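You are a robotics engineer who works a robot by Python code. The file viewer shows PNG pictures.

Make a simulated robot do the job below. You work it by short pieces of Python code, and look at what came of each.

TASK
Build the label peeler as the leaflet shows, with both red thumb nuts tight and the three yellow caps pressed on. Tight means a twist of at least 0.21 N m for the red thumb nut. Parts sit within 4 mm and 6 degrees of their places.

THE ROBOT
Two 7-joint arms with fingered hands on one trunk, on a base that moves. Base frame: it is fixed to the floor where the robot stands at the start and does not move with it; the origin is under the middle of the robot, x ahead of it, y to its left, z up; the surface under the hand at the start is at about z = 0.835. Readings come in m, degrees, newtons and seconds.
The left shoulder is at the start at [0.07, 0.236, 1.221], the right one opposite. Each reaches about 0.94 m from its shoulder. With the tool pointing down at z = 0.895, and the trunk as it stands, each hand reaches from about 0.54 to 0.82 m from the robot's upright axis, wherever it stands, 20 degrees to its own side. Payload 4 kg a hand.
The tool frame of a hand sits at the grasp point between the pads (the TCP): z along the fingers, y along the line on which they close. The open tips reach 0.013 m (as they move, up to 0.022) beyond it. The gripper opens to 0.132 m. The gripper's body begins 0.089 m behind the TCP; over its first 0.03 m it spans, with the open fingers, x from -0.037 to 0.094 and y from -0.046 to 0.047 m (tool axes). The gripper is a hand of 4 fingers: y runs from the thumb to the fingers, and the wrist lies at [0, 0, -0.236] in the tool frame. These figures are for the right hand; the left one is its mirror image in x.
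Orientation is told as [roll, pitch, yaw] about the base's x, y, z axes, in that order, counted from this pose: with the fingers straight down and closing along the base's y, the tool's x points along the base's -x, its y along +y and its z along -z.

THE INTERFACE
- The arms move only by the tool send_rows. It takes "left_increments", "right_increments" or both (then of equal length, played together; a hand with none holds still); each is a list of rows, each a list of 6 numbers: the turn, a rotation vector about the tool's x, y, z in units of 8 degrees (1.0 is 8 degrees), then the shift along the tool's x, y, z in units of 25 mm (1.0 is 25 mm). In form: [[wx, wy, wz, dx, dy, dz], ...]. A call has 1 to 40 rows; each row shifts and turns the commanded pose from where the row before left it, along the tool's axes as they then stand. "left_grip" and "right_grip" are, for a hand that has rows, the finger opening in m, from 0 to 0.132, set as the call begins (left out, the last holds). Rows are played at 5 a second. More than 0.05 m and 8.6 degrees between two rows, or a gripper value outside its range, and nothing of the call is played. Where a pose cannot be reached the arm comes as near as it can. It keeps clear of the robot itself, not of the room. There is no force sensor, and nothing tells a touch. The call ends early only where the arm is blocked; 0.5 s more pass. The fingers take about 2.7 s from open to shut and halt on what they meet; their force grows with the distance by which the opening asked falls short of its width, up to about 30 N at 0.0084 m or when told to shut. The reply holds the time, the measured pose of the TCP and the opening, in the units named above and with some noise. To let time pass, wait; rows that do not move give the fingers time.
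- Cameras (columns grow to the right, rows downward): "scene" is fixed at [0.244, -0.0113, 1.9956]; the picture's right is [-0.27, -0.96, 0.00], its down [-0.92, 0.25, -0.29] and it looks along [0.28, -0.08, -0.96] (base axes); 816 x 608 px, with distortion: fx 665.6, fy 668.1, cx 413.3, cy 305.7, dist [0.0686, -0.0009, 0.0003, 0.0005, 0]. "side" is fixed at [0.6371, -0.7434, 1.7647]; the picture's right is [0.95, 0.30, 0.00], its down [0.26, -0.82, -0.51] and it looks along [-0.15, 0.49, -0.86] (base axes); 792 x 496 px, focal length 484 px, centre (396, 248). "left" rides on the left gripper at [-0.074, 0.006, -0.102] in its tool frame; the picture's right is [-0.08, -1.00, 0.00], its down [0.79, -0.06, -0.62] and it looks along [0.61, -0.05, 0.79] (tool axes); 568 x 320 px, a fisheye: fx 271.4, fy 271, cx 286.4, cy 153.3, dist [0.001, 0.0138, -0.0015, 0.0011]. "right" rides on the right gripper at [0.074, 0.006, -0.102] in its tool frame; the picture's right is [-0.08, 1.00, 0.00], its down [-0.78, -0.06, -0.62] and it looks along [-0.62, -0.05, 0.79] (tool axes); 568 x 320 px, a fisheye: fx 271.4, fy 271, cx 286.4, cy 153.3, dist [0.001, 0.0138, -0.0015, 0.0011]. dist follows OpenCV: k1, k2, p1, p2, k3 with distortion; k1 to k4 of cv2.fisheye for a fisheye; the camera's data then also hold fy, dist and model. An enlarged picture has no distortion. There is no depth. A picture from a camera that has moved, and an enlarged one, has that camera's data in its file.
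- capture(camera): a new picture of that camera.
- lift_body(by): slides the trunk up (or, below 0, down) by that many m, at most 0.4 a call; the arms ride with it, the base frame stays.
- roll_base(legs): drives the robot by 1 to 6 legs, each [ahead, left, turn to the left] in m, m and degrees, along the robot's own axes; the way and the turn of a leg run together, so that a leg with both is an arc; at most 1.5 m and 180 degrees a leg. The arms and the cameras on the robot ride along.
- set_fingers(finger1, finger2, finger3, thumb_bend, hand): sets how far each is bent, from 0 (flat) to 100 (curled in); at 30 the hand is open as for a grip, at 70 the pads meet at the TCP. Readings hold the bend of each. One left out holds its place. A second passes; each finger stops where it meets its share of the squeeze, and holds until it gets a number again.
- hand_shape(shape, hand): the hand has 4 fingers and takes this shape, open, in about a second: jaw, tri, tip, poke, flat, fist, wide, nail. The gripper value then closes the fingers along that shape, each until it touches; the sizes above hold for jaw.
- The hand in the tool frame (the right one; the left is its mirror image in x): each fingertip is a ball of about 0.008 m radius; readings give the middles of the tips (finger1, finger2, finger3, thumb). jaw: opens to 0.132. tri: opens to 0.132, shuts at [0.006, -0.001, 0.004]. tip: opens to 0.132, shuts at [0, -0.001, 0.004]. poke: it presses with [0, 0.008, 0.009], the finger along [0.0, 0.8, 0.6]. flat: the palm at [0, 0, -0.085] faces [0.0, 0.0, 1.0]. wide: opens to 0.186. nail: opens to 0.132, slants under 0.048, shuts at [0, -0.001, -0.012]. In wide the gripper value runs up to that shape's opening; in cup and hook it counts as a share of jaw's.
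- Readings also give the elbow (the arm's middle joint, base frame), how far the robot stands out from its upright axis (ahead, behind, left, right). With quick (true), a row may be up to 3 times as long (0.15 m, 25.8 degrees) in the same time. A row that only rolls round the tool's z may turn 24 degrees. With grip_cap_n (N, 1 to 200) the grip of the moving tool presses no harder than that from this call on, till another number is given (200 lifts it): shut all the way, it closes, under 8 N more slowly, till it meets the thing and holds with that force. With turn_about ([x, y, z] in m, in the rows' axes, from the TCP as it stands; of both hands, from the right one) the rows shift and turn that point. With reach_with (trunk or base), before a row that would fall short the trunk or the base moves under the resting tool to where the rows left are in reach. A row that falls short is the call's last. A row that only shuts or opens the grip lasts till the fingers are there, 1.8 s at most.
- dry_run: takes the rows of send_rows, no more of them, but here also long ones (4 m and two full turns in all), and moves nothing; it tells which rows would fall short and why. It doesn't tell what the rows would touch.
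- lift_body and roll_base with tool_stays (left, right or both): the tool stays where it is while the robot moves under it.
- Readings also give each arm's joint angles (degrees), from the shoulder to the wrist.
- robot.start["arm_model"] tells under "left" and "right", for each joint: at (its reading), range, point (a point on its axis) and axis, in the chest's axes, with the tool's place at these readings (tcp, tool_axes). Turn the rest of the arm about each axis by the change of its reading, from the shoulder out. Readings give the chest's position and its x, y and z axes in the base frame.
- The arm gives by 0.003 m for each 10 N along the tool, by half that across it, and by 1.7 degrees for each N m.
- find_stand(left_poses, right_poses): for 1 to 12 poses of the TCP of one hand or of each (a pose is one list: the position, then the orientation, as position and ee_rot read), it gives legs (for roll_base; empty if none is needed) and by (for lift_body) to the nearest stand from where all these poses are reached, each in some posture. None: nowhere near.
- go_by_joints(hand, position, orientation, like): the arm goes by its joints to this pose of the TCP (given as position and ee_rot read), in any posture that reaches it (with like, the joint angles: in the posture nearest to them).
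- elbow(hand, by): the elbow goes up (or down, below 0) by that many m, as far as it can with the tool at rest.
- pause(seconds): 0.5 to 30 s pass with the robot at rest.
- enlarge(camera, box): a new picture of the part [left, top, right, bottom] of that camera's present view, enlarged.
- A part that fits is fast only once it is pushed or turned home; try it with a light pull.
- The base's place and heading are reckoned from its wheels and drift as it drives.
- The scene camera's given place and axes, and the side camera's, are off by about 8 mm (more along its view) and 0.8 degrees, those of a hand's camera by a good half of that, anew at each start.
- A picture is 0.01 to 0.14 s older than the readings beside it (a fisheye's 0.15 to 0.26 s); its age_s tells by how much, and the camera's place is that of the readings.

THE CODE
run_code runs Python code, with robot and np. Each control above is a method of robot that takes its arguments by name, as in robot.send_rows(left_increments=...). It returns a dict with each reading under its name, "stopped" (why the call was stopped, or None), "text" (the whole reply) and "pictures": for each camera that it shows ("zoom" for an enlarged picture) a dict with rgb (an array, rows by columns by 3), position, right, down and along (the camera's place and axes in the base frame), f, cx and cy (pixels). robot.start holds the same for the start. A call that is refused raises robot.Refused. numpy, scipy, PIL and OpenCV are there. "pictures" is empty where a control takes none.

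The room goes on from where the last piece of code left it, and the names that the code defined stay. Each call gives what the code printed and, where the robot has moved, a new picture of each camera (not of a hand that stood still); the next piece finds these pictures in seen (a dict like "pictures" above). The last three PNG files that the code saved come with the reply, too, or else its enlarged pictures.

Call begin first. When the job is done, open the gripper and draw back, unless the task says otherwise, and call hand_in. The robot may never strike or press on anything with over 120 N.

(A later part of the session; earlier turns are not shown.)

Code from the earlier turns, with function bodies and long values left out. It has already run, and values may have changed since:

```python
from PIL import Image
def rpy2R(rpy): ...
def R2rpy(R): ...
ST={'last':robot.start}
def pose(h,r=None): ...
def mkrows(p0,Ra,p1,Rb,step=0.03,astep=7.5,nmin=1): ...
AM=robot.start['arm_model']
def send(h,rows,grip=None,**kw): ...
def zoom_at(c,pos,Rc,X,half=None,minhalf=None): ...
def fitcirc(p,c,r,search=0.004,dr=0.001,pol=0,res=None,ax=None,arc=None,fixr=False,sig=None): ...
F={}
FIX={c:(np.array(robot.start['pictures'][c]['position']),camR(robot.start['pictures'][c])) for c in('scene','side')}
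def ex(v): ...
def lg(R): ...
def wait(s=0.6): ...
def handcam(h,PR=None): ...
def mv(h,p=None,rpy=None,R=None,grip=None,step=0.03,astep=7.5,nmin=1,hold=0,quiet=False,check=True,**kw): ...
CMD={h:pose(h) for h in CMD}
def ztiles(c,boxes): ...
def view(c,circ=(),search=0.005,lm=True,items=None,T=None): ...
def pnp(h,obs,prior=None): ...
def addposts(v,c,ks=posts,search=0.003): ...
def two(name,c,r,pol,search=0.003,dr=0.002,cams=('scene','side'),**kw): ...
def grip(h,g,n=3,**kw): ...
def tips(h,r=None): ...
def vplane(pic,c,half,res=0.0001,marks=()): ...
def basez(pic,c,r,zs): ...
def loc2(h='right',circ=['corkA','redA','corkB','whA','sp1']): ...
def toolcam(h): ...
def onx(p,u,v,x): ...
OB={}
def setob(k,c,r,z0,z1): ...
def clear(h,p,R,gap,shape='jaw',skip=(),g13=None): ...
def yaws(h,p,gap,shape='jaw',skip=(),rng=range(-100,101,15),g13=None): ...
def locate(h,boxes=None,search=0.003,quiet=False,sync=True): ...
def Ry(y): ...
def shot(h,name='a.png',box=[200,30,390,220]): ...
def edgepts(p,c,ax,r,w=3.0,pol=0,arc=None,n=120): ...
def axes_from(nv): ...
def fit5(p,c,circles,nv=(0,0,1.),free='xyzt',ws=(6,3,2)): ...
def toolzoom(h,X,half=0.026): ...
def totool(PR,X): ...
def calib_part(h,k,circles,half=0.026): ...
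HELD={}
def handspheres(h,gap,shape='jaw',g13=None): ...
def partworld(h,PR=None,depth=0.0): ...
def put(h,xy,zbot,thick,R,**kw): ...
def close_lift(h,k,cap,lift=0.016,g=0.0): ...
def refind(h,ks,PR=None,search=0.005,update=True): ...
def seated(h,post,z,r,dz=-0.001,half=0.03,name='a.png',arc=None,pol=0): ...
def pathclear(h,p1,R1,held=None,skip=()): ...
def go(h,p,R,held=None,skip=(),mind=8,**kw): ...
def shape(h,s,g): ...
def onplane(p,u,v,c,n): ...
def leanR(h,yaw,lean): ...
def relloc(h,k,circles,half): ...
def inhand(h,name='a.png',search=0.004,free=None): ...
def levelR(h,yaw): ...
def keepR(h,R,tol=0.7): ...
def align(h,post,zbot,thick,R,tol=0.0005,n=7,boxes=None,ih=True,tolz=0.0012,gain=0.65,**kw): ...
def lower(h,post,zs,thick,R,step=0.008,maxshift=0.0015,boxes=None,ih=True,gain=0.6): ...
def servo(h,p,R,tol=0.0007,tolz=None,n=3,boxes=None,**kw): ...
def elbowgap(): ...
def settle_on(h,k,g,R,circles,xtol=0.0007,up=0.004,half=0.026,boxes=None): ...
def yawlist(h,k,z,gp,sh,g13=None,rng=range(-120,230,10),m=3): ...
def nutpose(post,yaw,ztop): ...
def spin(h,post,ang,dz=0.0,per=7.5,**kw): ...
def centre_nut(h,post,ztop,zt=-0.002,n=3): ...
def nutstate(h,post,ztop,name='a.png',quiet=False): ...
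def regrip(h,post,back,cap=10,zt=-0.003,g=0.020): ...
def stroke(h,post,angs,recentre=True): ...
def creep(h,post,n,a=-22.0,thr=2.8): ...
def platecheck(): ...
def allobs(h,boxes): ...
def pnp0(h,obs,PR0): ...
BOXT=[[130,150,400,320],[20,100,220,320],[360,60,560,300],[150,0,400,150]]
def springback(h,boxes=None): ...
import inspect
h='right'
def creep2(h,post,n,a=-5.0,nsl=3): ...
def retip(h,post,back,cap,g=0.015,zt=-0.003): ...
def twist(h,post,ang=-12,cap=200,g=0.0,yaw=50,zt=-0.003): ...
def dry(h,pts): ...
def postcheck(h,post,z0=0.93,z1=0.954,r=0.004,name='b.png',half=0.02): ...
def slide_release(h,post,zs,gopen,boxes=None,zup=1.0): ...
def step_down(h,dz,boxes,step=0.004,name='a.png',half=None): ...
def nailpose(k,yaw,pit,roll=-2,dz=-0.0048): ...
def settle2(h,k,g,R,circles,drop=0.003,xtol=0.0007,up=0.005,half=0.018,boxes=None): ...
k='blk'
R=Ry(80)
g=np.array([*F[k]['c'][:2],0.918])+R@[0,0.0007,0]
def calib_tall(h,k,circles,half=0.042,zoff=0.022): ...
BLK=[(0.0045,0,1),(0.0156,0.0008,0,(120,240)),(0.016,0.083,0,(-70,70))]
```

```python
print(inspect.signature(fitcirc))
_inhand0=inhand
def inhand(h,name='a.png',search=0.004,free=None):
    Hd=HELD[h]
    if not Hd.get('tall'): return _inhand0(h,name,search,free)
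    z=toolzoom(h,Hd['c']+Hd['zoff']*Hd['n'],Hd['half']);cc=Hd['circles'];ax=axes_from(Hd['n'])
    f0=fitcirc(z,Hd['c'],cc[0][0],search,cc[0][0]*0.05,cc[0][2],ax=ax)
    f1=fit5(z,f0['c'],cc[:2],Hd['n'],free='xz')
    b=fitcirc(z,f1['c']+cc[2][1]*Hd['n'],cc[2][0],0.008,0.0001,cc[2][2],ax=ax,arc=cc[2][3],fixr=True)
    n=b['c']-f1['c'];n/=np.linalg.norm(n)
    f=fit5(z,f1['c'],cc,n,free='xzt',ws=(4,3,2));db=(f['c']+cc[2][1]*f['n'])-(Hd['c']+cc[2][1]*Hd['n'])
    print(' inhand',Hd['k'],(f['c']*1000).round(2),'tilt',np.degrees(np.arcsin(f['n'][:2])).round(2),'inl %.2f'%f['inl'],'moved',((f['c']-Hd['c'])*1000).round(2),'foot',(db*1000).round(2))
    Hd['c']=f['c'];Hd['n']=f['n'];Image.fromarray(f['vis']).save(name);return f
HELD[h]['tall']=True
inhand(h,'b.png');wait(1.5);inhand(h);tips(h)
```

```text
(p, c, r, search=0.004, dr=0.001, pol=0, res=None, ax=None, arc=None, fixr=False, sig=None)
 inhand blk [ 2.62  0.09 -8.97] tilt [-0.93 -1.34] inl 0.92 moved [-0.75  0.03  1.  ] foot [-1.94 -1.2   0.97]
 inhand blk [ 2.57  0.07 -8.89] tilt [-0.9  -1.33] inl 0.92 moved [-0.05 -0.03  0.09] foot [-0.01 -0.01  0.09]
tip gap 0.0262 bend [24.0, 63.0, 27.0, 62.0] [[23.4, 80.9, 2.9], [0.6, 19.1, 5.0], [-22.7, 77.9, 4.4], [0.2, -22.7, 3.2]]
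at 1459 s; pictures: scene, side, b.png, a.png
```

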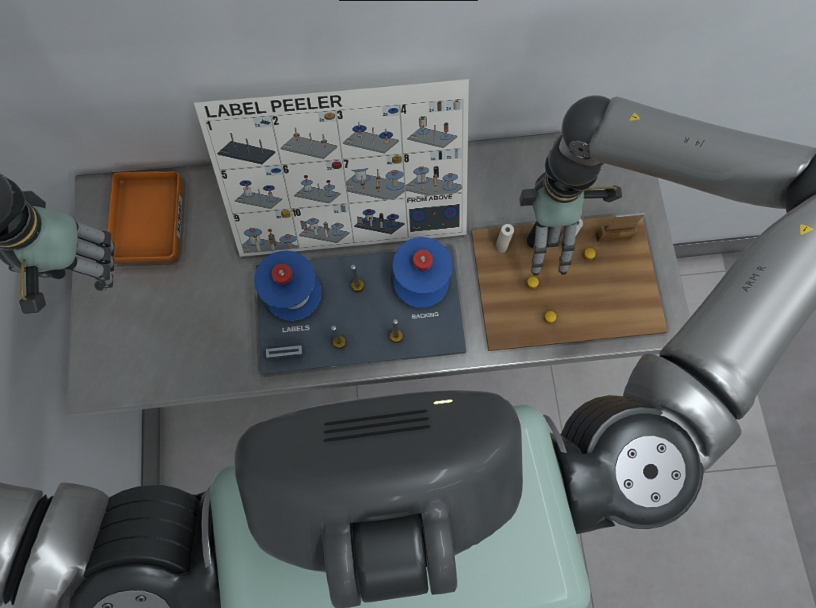

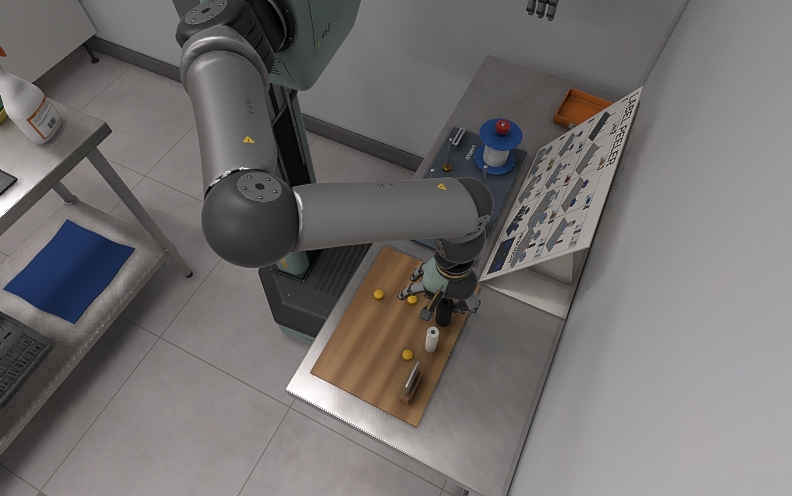

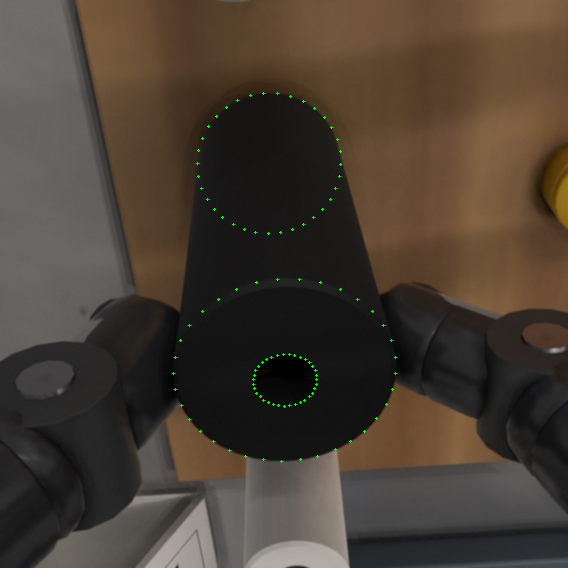

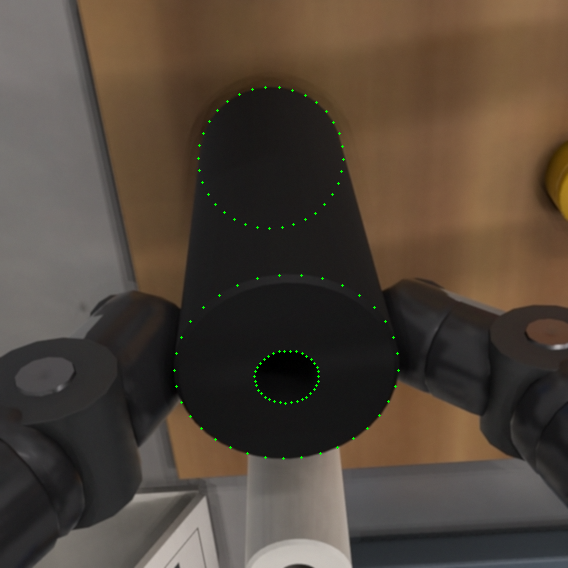

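```python
del OB[k];HB=(0.016,0.084,0);Rk=CMD[h][1]
go(h,CMD[h][0]+[0,0,0.07],Rk,held=HB,step=0.015);inhand(h)
post='PM';yw=60;R=levelR(h,yw)
print(dry(h,[([0.61,-0.30,1.08],Rk),(put(h,F[post]['c'][:2],1.0,0.084,R),R),(put(h,F[post]['c'][:2],0.86,0.084,R),R)]))
go(h,np.array([0.61,-0.30,1.08]),Rk,held=HB,step=0.015)
go(h,put(h,F[post]['c'][:2],1.0,0.084,R),R,held=HB,step=0.02)
go(h,put(h,F[post]['c'][:2],0.978,0.084,R),R,held=HB,step=0.012,skip=[post])
align(h,post,0.970,0.084,R,n=1,boxes=BOXT)
```

```text
go right [0.6189, -0.3615, 1.0036] [-0.2, -0.1, 80.1] gap 0.0262 q [114, 58, -122, 112, -75, 7, -32] elb [0.3926, -0.5278, 1.3912] clear (np.float64(30.7), 'held-whB')
 inhand blk [ 2.59  0.08 -8.88] tilt [-0.96 -1.34] inl 0.91 moved [0.02 0.02 0.01] foot [-0.07  0.    0.  ]
every row is in reach
go right [0.6094, -0.2984, 1.0811] [-0.2, 0.0, 80.1] gap 0.0262 q [126, 51, -123, 119, -76, 17, -19] elb [0.4104, -0.4999, 1.4477] clear (np.float64(29.5), 'held-whB')
go right [0.6254, -0.0219, 1.075] [1.9, 0.6, 60.1] gap 0.026 q [114, 11, -107, 104, -72, 22, 29] elb [0.5365, -0.2902, 1.4588] clear (np.float64(22.2), 'held-PR')
go right [0.6236, -0.0263, 1.0541] [0.9, 0.9, 59.7] gap 0.026 q [113, 10, -109, 105, -70, 19, 30] elb [0.5416, -0.29, 1.448] clear (np.float64(58.8), 'held-dL2')
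 loc right 18 [ 0.6244 -0.0255  1.0462] [ 0.92  0.9  59.7 ] -cmd [ 0.8 -1.   1.1] -meas [ 0.2 -0.7  0.9] sd [0.14 0.11 0.1 ]
 inhand blk [ 2.61  0.01 -8.88] tilt [-1.08 -1.38] inl 0.92 moved [ 0.02 -0.07 -0.  ] foot [-0.14 -0.12 -0.01]
  err [ 0.96 -0.97  1.13] lean [ 0.48 -0.08]
at 1471 s; pictures: scene, right, side, a.png
```

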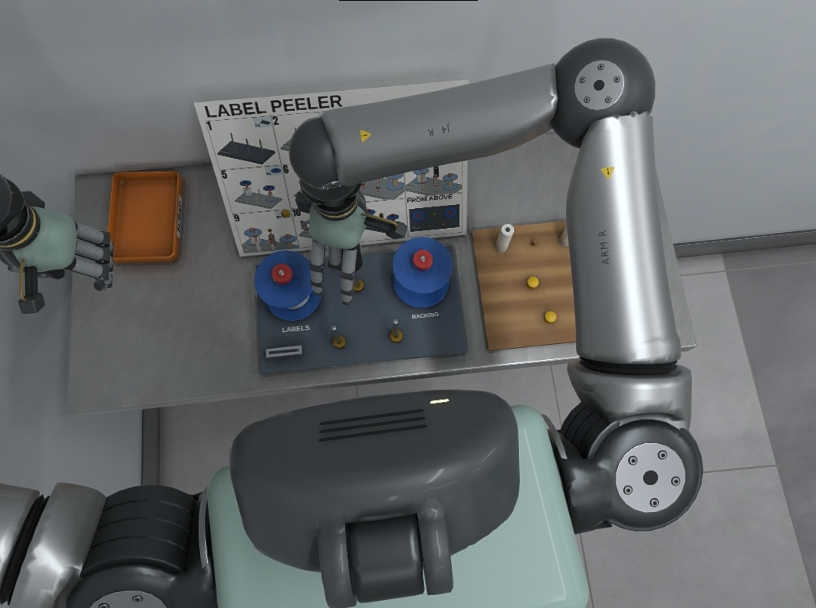

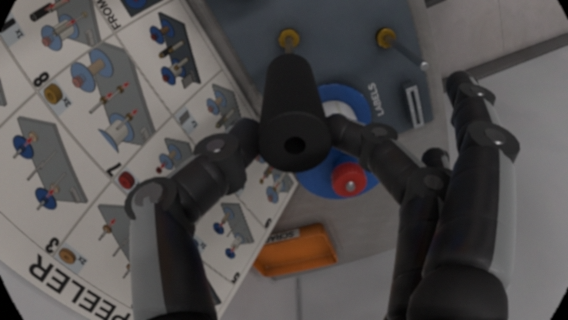

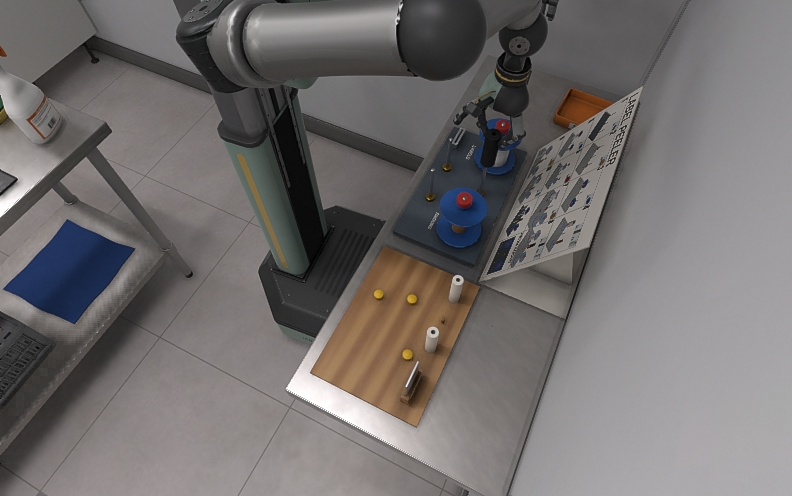

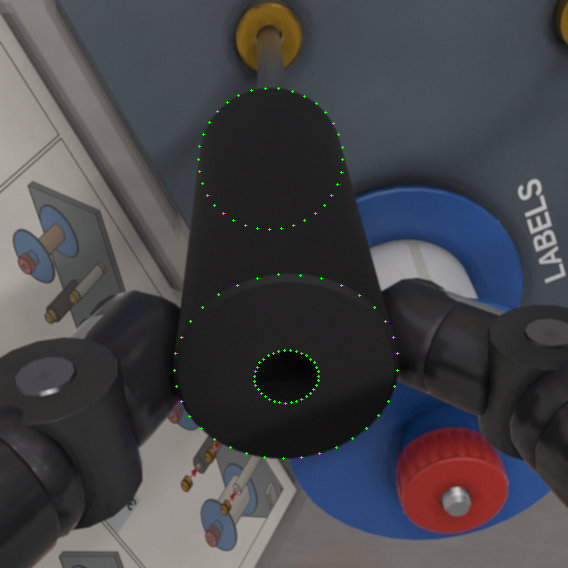

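```python
R=levelR(h,yw)
ok=align(h,post,0.9585,0.084,R,n=8,boxes=BOXT);print(ok)
if ok: print(lower(h,post,[0.9525,0.946],0.084,R,step=0.004,boxes=BOXT))
```

```text
loc right 18 [ 0.624  -0.0237  1.0328] [ 1.03  1.08 59.69] -cmd [ 0.5  0.8 -0.8] -meas [-0.9 -0.4  0.1] sd [0.12 0.1  0.1 ]
 inhand blk [ 2.6   0.01 -8.87] tilt [-1.07 -1.38] inl 0.93 moved [-0.01 -0.    0.01] foot [-0.01 -0.01  0.01]
  err [ 0.31  0.66 -0.81] lean [ 0.3  -0.19]
  err [ 1.02 -0.87  0.17] lean [ 0.3  -0.18]
  err [ 0.07 -0.27  0.12] lean [ 0.29 -0.19]
True
 loc right 19 [ 0.6227 -0.0252  1.0279] [ 1.02  1.09 59.69] -cmd [-1.1 -0.7  0.3] -meas [ 0.3 -0.4  0.3] sd [0.11 0.1  0.09]
 inhand blk [ 2.08  1.91 -8.87] tilt [ 4.25 -3.82] inl 0.26 moved [-0.53  1.9   0.  ] foot [ 7.18 -1.63 -0.37]
  at 0.9525 err [-3.24 -7.97  0.77] gap 0.014
  HALT
False
at 1475 s; pictures: scene, right, side, a.png
```

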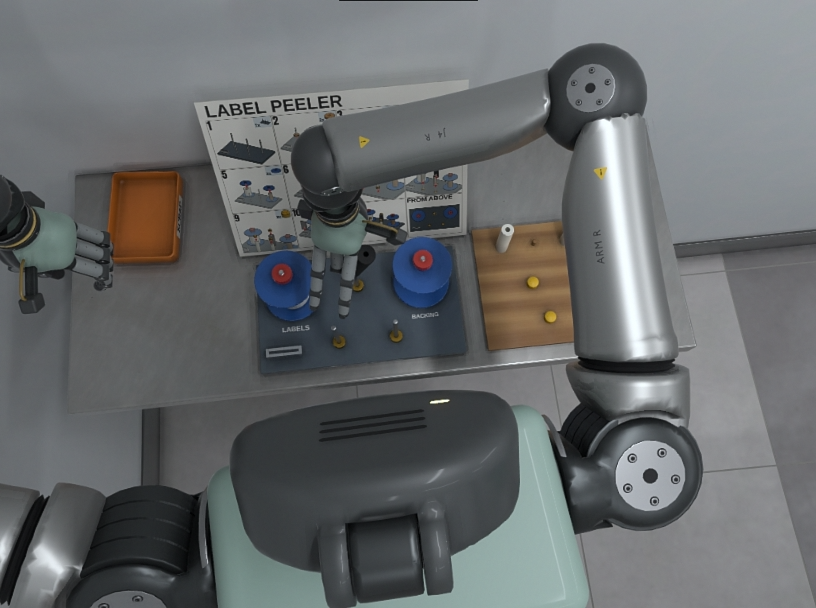

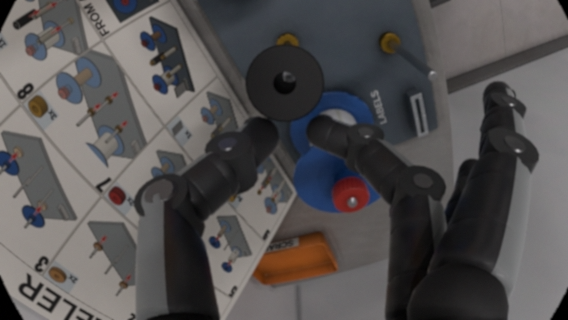

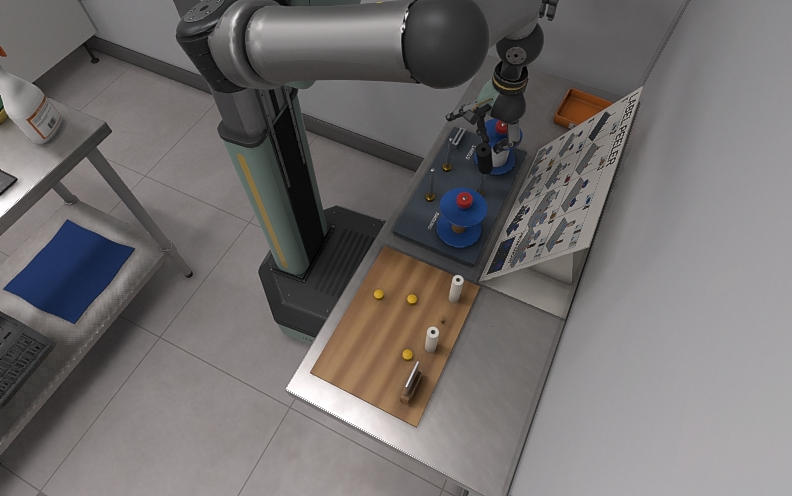

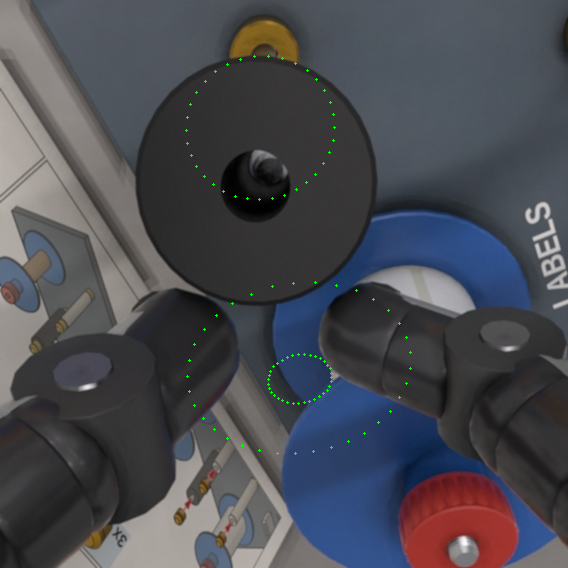

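```python
PRn=ST[h];tipP=F['PM']['c']
for c,nm in(('side','b.png'),('scene','c.png')):
    z=zoom_at(c,*FIX[c],tipP+[0,0,0.03],half=0.07);Image.fromarray(z['rgb']).save(nm)
z=toolzoom(h,np.array([0.025,-0.002,-0.004]),0.026)
best=None
for x in np.arange(0.02,0.036,0.003):
  for zz in(-0.010,-0.006,-0.002,0.002):
    c0=np.array([x,-0.003,zz]);n0=totool(PRn,tipP)-c0;n0/=np.linalg.norm(n0)
    f0=fitcirc(z,c0,0.00454,0.004,0.0004,1,ax=axes_from(n0))
    if f0 is None: continue
    f=fit5(z,f0['c'],[(0.00454,0,1),(0.016,0.001,0)],n0,free='xz',ws=(12,6,3,2))
    if best is None or f['inl']>best['inl']: best=f
print(best['c'],best['n'],best['inl']);Image.fromarray(best['vis']).save('a.png')
top=PRn[0]+PRn[1]@best['c'];d=top-tipP;print('top',top,'from tip',d,np.linalg.norm(d),'tilt',np.degrees(np.arccos(d[2]/np.linalg.norm(d))),'az',np.degrees(np.arctan2(d[1],d[0])))
```

```text
[ 0.0275 -0.0024 -0.0003] [-0.3267  0.007   0.9451] 0.8833333333333333
top [ 0.6109 -0.0501  1.0287] from tip [-0.0122 -0.0233  0.0746] 0.07912783589711993 tilt 19.424481891715484 az -117.51435011703306
at 1475 s; pictures: b.png, c.png, a.png
```

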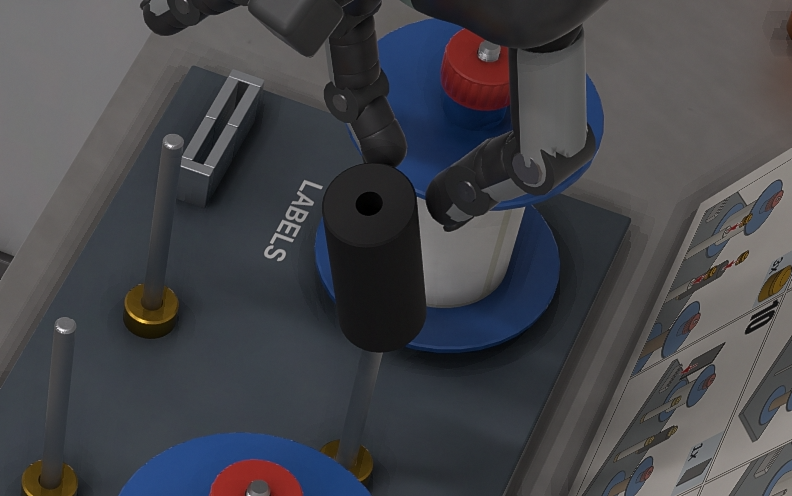

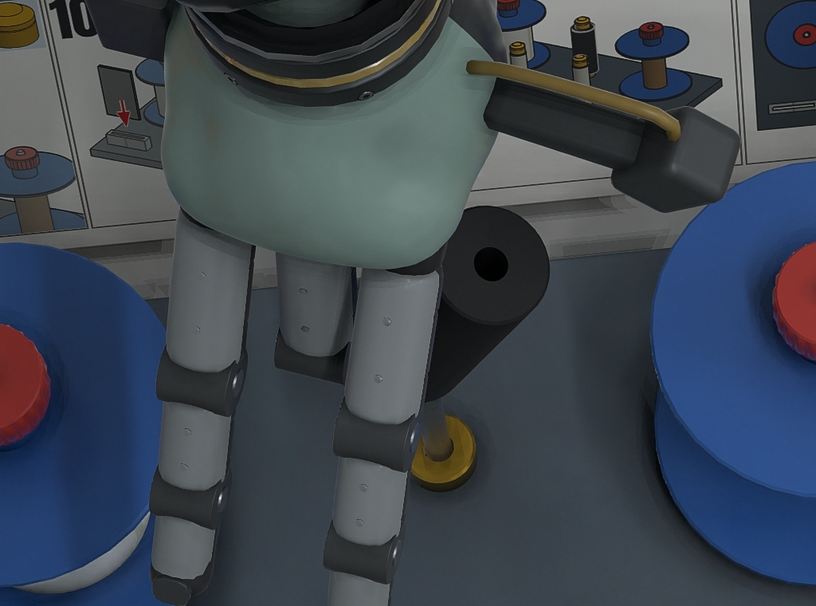

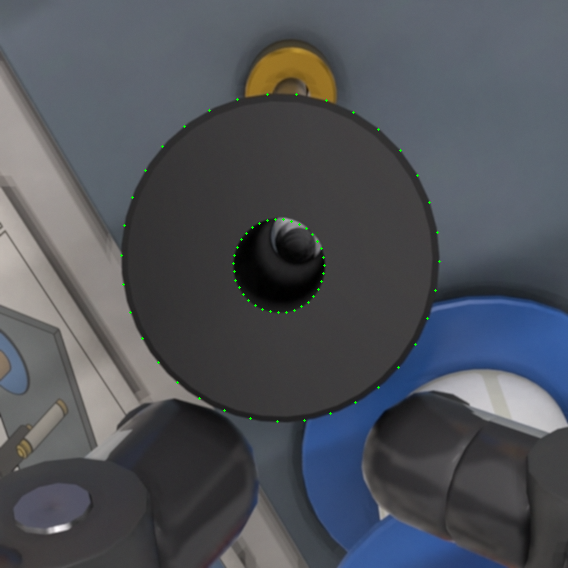

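```python
R0=CMD[h][1];TOP=top.copy();AX=d/np.linalg.norm(d)
mv(h,CMD[h][0]+R0@[-0.010,0,-0.003],step=0.005,quiet=True);wait()
mv(h,CMD[h][0]+[0,0,0.04],step=0.01,quiet=True);wait()
shape(h,'jaw',0.048);tips(h);locate(h,BOXT)
def rolltop(h,TOP,AX,name='a.png',half=0.026,r=0.016):
    pr=handcam(h,ST[h]);z=zoom_at(h,*pr,TOP,half=half)
    f0=fitcirc(z,TOP,0.00454,0.004,0.0003,1,ax=axes_from(-AX))
    f=fit5(z,f0['c'],[(0.00454,0,1),(r,0.001,0)],-AX,free='xz',ws=(8,4,2));Image.fromarray(f['vis']).save(name)
    d=f['c']-tipP;print('top',f['c'].round(4),'len %.1f tilt %.1f az %.1f inl %.2f'%(np.linalg.norm(d)*1000,np.degrees(np.arccos(d[2]/np.linalg.norm(d))),np.degrees(np.arctan2(d[1],d[0])),f['inl']))
    return f['c'],d/np.linalg.norm(d)
T2,A2=rolltop(h,TOP,AX)
```

```text
jaw gap 0.0477 bend [56.0, 56.0, 56.0, 56.0] [[23.5, 30.6, 4.7], [0.3, 32.3, 5.5], [-22.5, 32.7, 5.0], [-0.5, -32.9, 3.2]]
 loc right 0 [ 0.6287 -0.0148  1.0695] [ 1.1  1.2 59.7] -cmd [ 0.9  1.7 -1.2] -meas [0. 0. 0.] sd [0.7 0.7 0.7]
top [ 0.6098 -0.0471  1.0279] len 77.7 tilt 18.2 az -123.1 inl 0.37
at 1483 s; pictures: scene, right, side, a.png
```

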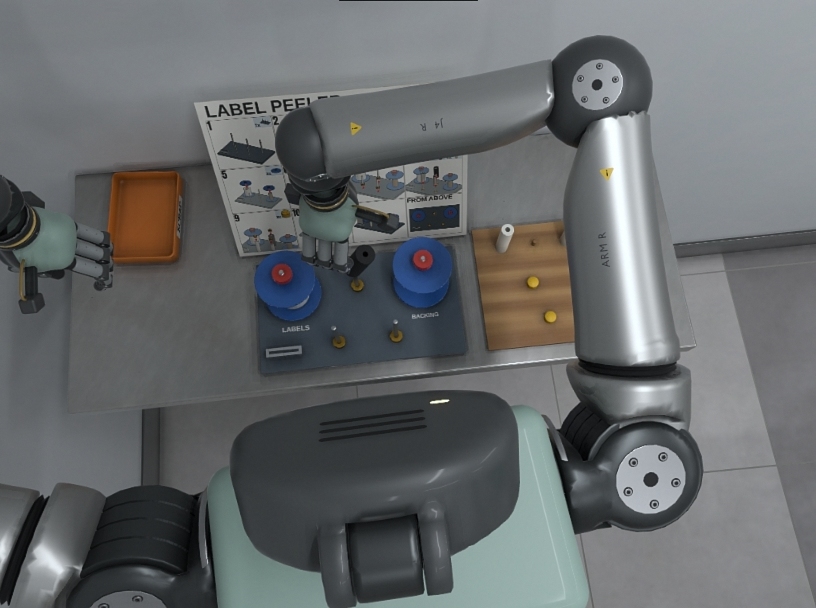

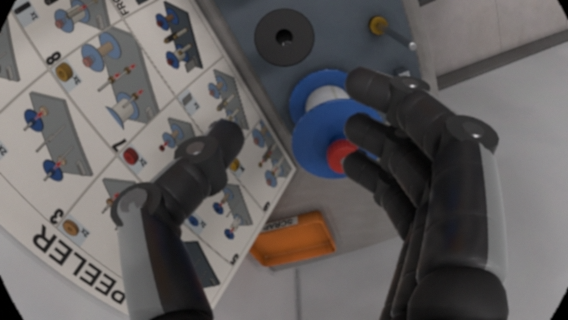

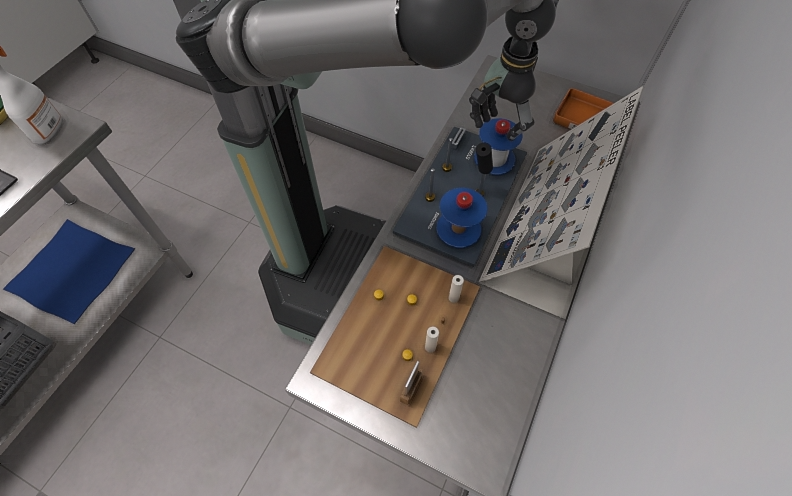

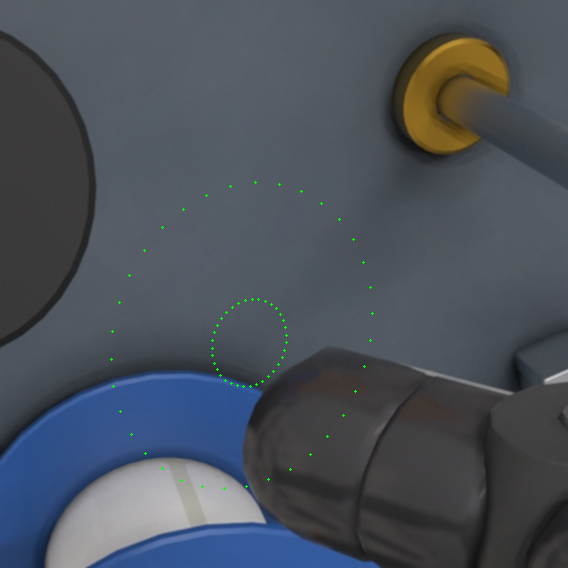

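```python
import types,dis
used={}
def gl(co):
    s={i.argval for i in dis.get_instructions(co) if i.opname=='LOAD_GLOBAL'}
    for c_ in co.co_consts:
        if isinstance(c_,types.CodeType): s|=gl(c_)
    return s
for nm_,fn in list(globals().items()):
    if isinstance(fn,types.FunctionType) and fn.__globals__ is globals():
        for g_ in gl(fn.__code__):
            if g_ in globals() and not callable(globals()[g_]) and not isinstance(globals()[g_],types.ModuleType): used.setdefault(g_,[]).append(nm_)
print({k_:v[:4] for k_,v in used.items()})
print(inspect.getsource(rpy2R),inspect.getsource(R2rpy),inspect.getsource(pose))
```

```text
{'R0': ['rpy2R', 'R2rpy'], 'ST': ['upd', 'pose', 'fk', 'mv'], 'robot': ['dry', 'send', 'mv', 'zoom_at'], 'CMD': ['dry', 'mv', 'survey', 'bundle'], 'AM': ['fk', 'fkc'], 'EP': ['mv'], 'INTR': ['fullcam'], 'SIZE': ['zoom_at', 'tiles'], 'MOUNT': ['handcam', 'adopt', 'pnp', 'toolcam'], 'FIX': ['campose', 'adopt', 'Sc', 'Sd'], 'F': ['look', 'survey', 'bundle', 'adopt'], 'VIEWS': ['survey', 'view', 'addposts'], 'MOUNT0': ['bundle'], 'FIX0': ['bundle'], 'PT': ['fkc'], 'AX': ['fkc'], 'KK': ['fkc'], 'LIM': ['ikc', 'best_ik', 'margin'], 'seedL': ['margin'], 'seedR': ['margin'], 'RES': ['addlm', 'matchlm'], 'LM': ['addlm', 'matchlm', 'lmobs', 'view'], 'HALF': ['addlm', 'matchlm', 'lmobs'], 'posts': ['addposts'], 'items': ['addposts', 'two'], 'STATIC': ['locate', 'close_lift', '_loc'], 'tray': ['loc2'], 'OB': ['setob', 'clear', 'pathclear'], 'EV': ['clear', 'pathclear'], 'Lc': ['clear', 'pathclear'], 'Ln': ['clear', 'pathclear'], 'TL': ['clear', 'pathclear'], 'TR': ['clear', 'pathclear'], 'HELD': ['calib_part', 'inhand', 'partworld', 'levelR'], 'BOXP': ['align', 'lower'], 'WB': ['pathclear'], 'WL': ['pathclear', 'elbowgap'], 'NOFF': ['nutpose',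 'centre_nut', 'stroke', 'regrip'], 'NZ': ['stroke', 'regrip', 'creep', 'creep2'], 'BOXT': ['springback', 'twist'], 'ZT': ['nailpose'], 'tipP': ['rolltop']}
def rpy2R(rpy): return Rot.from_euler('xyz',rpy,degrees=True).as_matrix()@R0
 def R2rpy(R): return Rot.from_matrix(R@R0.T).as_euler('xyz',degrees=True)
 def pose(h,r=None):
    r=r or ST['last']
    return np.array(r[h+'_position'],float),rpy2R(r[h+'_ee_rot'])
at 1483 s; pictures: none, as the robot has not moved
```

```python
RAX=AX.copy()
R0=np.diag([-1.,1,-1]);AX={h_:[np.array(a_)/np.linalg.norm(a_) for a_ in AM[h_]['axis']] for h_ in AM}
CMD[h]=pose(h);locate(h,BOXT)
T2,A2=rolltop(h,TOP,RAX)
```

```text
loc right 15 [ 0.6286 -0.0158  1.0695] [ 1.05  1.11 59.7 ] -cmd [-0.1 -1.  -0. ] -meas [-0.1 -1.  -0. ] sd [0.22 0.14 0.15]
top [ 0.611  -0.049   1.0292] len 79.3 tilt 18.6 az -118.5 inl 0.89
at 1483 s; pictures: a.png
```

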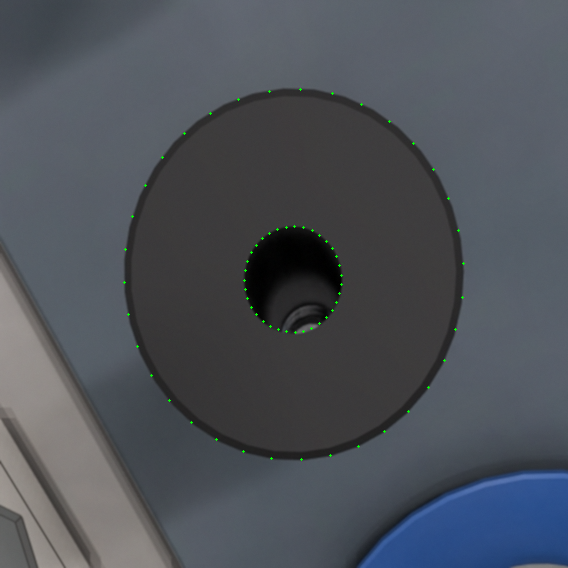

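```python
def Ralong(A,yaw):
    v=np.cross([0,0,1.],A);s_=np.linalg.norm(v);return ex(v/max(s_,1e-9)*np.arcsin(s_))@Ry(yaw)
R=Ralong(A2,61);print(R2rpy(R))
gT=T2-R@[0,0.0005,-0.013]
print(dry(h,[(gT+0.045*A2,R),(gT,R),(put(h,tipP[:2],0.95,0.084,Ry(61)),Ry(61))]),clear(h,gT,R,0.048,'jaw',['PM']))
go(h,gT+0.045*A2,R,step=0.008);locate(h,BOXT)
T2,A2=rolltop(h,T2,A2)
```

```text
[  0.1814 -18.5707  60.9703]
every row is in reach (np.float64(66.5), 'dR2')
go right [0.6068, -0.0598, 1.0586] [0.3, -18.2, 61.1] gap 0.0477 q [111, 33, -107, 126, -59, 2, 29] elb [0.4995, -0.419, 1.4242] clear (np.float64(90.6), 'nutR')
 loc right 20 [ 0.6068 -0.0597  1.0592] [  0.32 -18.29  61.06] -cmd [-0.   0.1  0.6] -meas [-0.   0.1  0.6] sd [0.14 0.12 0.13]
top [ 0.611  -0.0489  1.0289] len 79.0 tilt 18.6 az -118.6 inl 0.80
at 1486 s; pictures: scene, right, side, a.png
```

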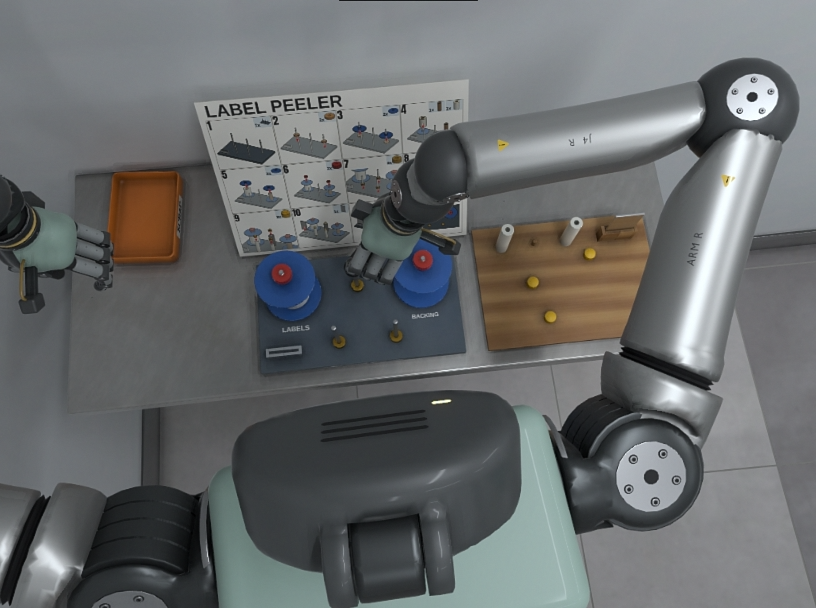

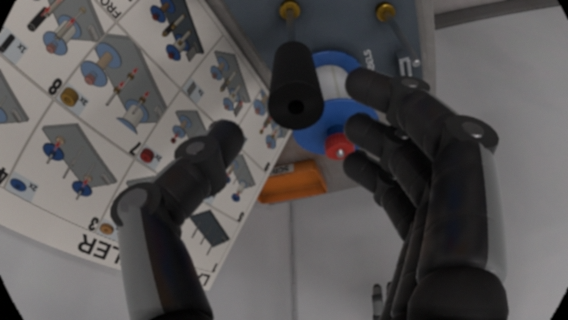

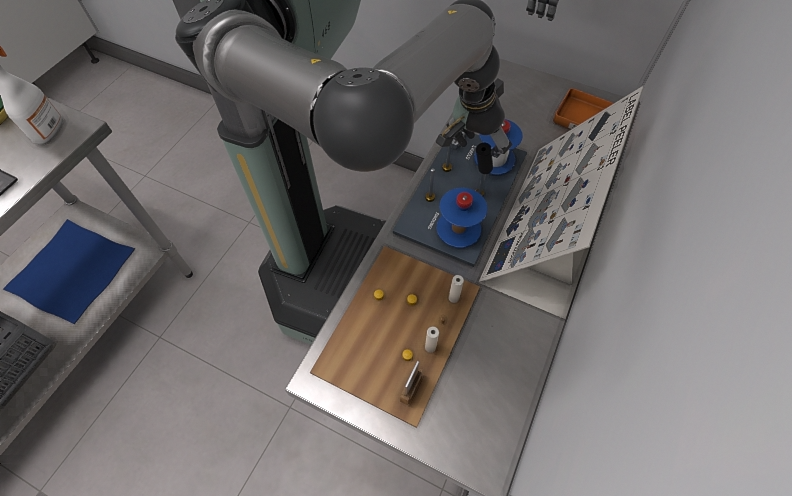

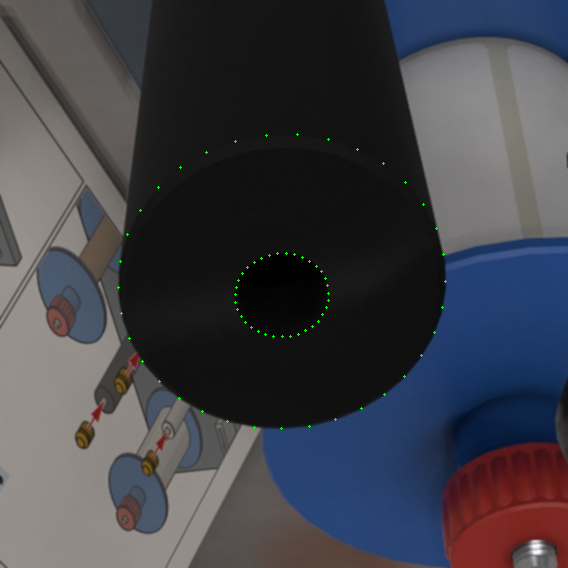

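```python
gT=T2-R@[0,0.0005,-0.013]
servo(h,gT+0.02*A2,R,step=0.008,n=2,tol=0.001,tolz=0.002,boxes=BOXT)
servo(h,gT,R,step=0.006,n=5,tol=0.0006,tolz=0.0012,boxes=BOXT)
HELD[h]['c']=totool(ST[h],T2);HELD[h]['n']=ST[h][1].T@(-A2)
inhand(h);tips(h)
```

```text
loc right 16 [ 0.611  -0.0514  1.037 ] [  0.34 -18.26  61.07] -cmd [ 0.7 -0.4  1.4] -meas [-0.3  0.6 -0.8] sd [0.14 0.12 0.13]
 loc right 13 [ 0.6116 -0.0444  1.0173] [  0.34 -18.26  61.08] -cmd [-1.8  1.1  0.7] -meas [-0.8 -1.3  0.8] sd [0.14 0.13 0.21]
 loc right 13 [ 0.6136 -0.0447  1.0158] [  0.37 -18.24  61.1 ] -cmd [ 0.9  0.4 -1.1] -meas [-0.7 -1.  -0.3] sd [0.14 0.13 0.2 ]
 loc right 13 [ 0.6134 -0.0455  1.0159] [  0.33 -18.26  61.11] -cmd [-0.1 -0.3 -0.4] -meas [ 0.2 -0.6  1.3] sd [0.14 0.13 0.21]
 inhand blk [ -0.07   0.39 -13.82] tilt [0.29 0.01] inl 0.93 moved [ 0.1  -0.17 -0.16] foot [ 0.96  0.21 -0.16]
jaw gap 0.0477 bend [56.0, 56.0, 56.0, 56.0] [[23.5, 30.6, 4.7], [0.3, 32.3, 5.5], [-22.5, 32.7, 5.0], [-0.5, -32.9, 3.2]]
at 1491 s; pictures: scene, right, side, a.png
```

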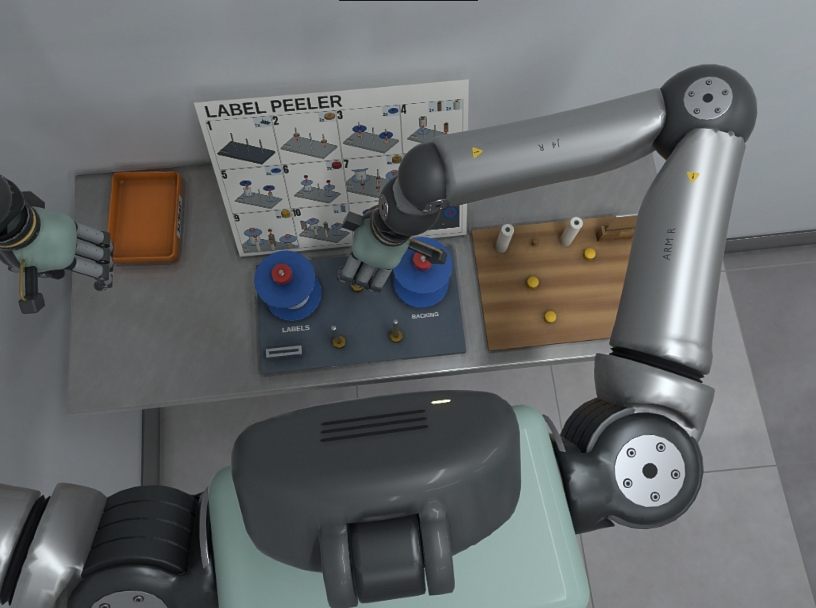

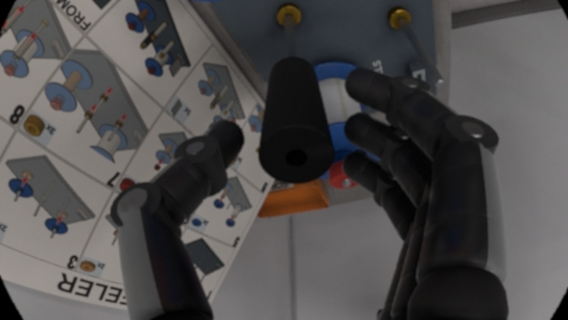

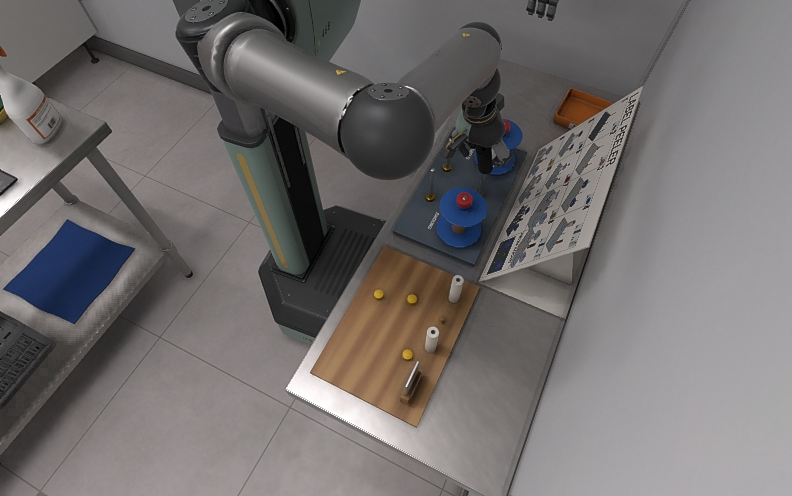

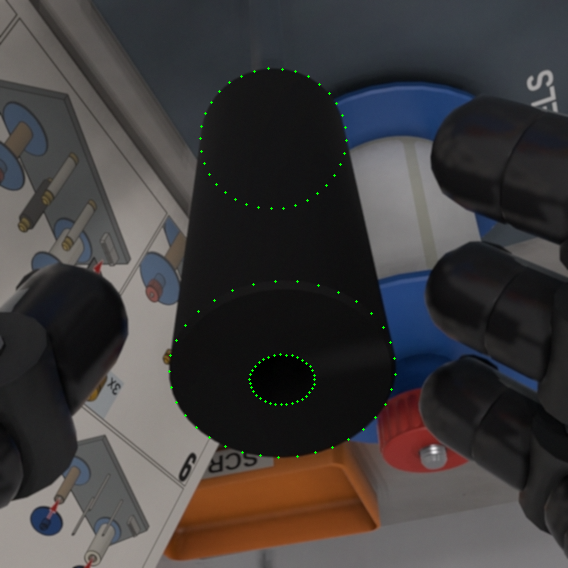

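```python
grip(h,0.018,1,grip_cap_n=7);wait(1.5);tips(h);locate(h,BOXT);inhand(h)
print('foot',partworld(h,ST[h],0.084)-tipP,'lean',np.degrees((ST[h][1]@HELD[h]['n'])[:2]))
```

```text
jaw gap 0.0272 bend [64.0, 61.0, 64.0, 62.0] [[23.1, 18.2, 3.8], [-0.3, 24.2, 4.9], [-23.1, 17.6, 4.5], [0.3, -21.8, 2.6]]
 loc right 14 [ 0.6133 -0.0452  1.016 ] [  0.31 -18.28  61.08] -cmd [-0.1  0.3  0.1] -meas [ 0.2 -0.6  1.3] sd [0.13 0.12 0.12]
 inhand blk [ -0.02   1.67 -13.98] tilt [ 0.39 -1.  ] inl 0.86 moved [ 0.05  1.28 -0.16] foot [ 0.2  -0.19 -0.17]
foot [ 0.0001  0.0007 -0.0047] lean [ 9.1154 15.0648]
at 1494 s; pictures: scene, right, side, a.png
```

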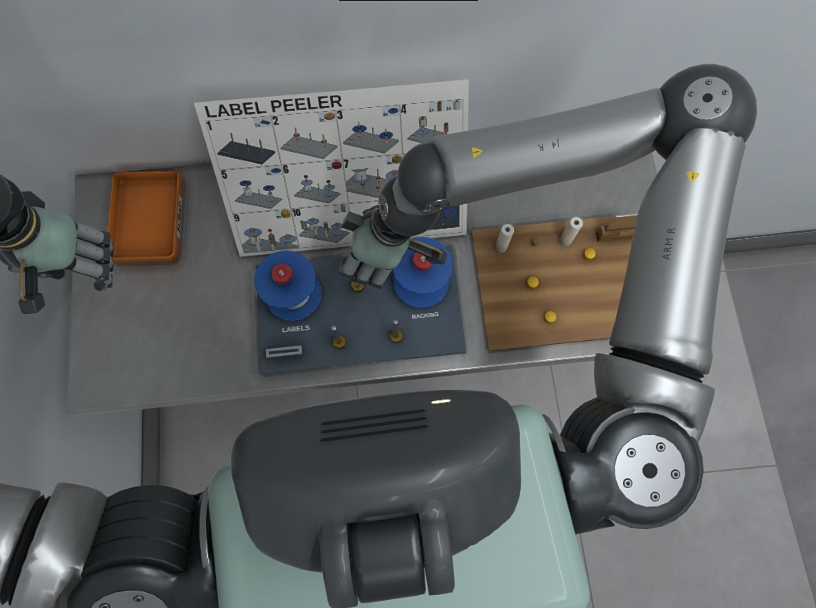

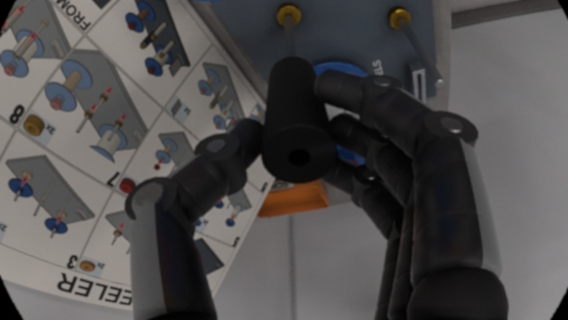

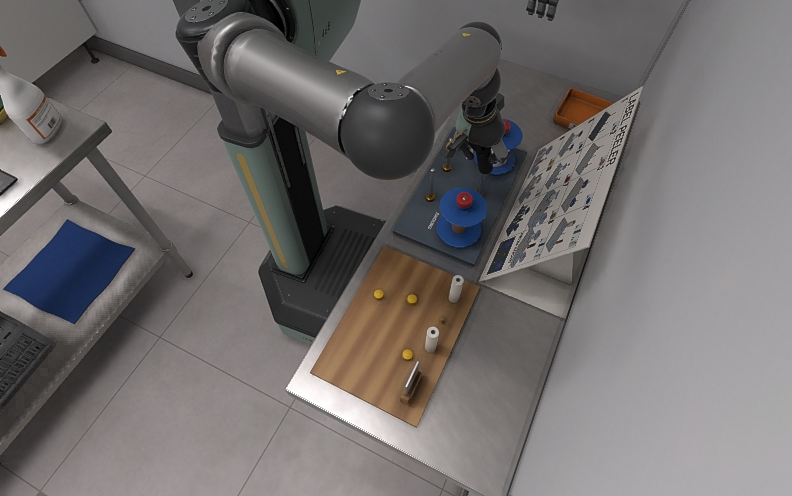

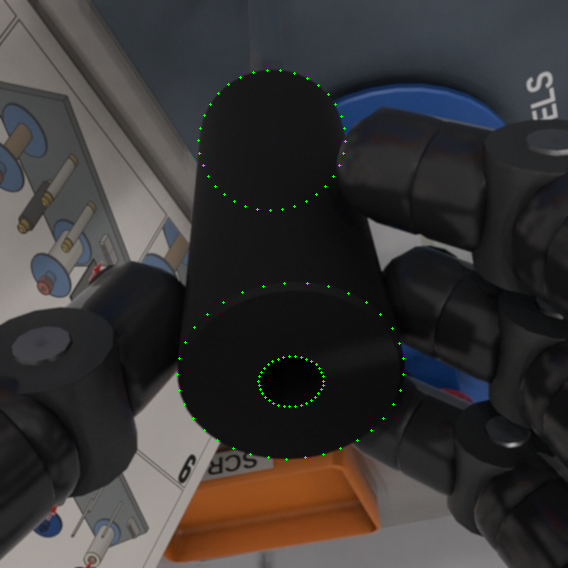

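```python
wait(1.5);tips(h)
def swing(h,piv,R1,dz=0.0,n=6):
    p0,Ra=CMD[h];w=lg(R1@Ra.T);rows=[];p_,R_=p0,Ra
    for i in range(1,n+1):
        Q=ex(w*i/n);p1=piv+Q@(p0-piv)+[0,0,dz*i/n];Rn=Q@Ra;rows+=mkrows(p_,R_,p1,Rn,1,20);p_,R_=p1,Rn
    t_=robot.dry_run(**{h+'_increments':rows})['text'];assert t_.startswith('every'),t_
    r_=send(h,rows);CMD[h]=(p_,R_);assert not r_['stopped']
Rv=levelR(h,61);piv=tipP+[0,0,-0.002];Rh=ex(0.5*lg(Rv@CMD[h][1].T))@CMD[h][1]
swing(h,piv,Rh,-0.001);wait();locate(h,BOXT);inhand(h,'b.png');tips(h)
print('foot',partworld(h,ST[h],0.084)-tipP,'lean',np.degrees((ST[h][1]@HELD[h]['n'])[:2]))
```

```text
jaw gap 0.0272 bend [64.0, 61.0, 64.0, 62.0] [[23.1, 18.2, 3.8], [-0.3, 24.2, 4.9], [-23.1, 17.6, 4.5], [0.3, -21.8, 2.6]]
 loc right 14 [ 0.6179 -0.0371  1.0176] [ 0.25 -9.65 61.15] -cmd [-0.6 -0.6  0.2] -meas [ 0.5 -0.6 -0.4] sd [0.12 0.12 0.18]
 inhand blk [  0.07   1.59 -13.89] tilt [ 0.  -0.9] inl 0.83 moved [ 0.09 -0.08  0.09] foot [-0.47  0.07  0.09]
jaw gap 0.0272 bend [64.0, 61.0, 64.0, 62.0] [[23.1, 18.2, 3.8], [-0.3, 24.2, 4.9], [-23.1, 17.6, 4.5], [0.3, -21.8, 2.6]]
foot [ 0.      0.0002 -0.0056] lean [5.2055 8.0991]
at 1498 s; pictures: scene, right, side, b.png
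```

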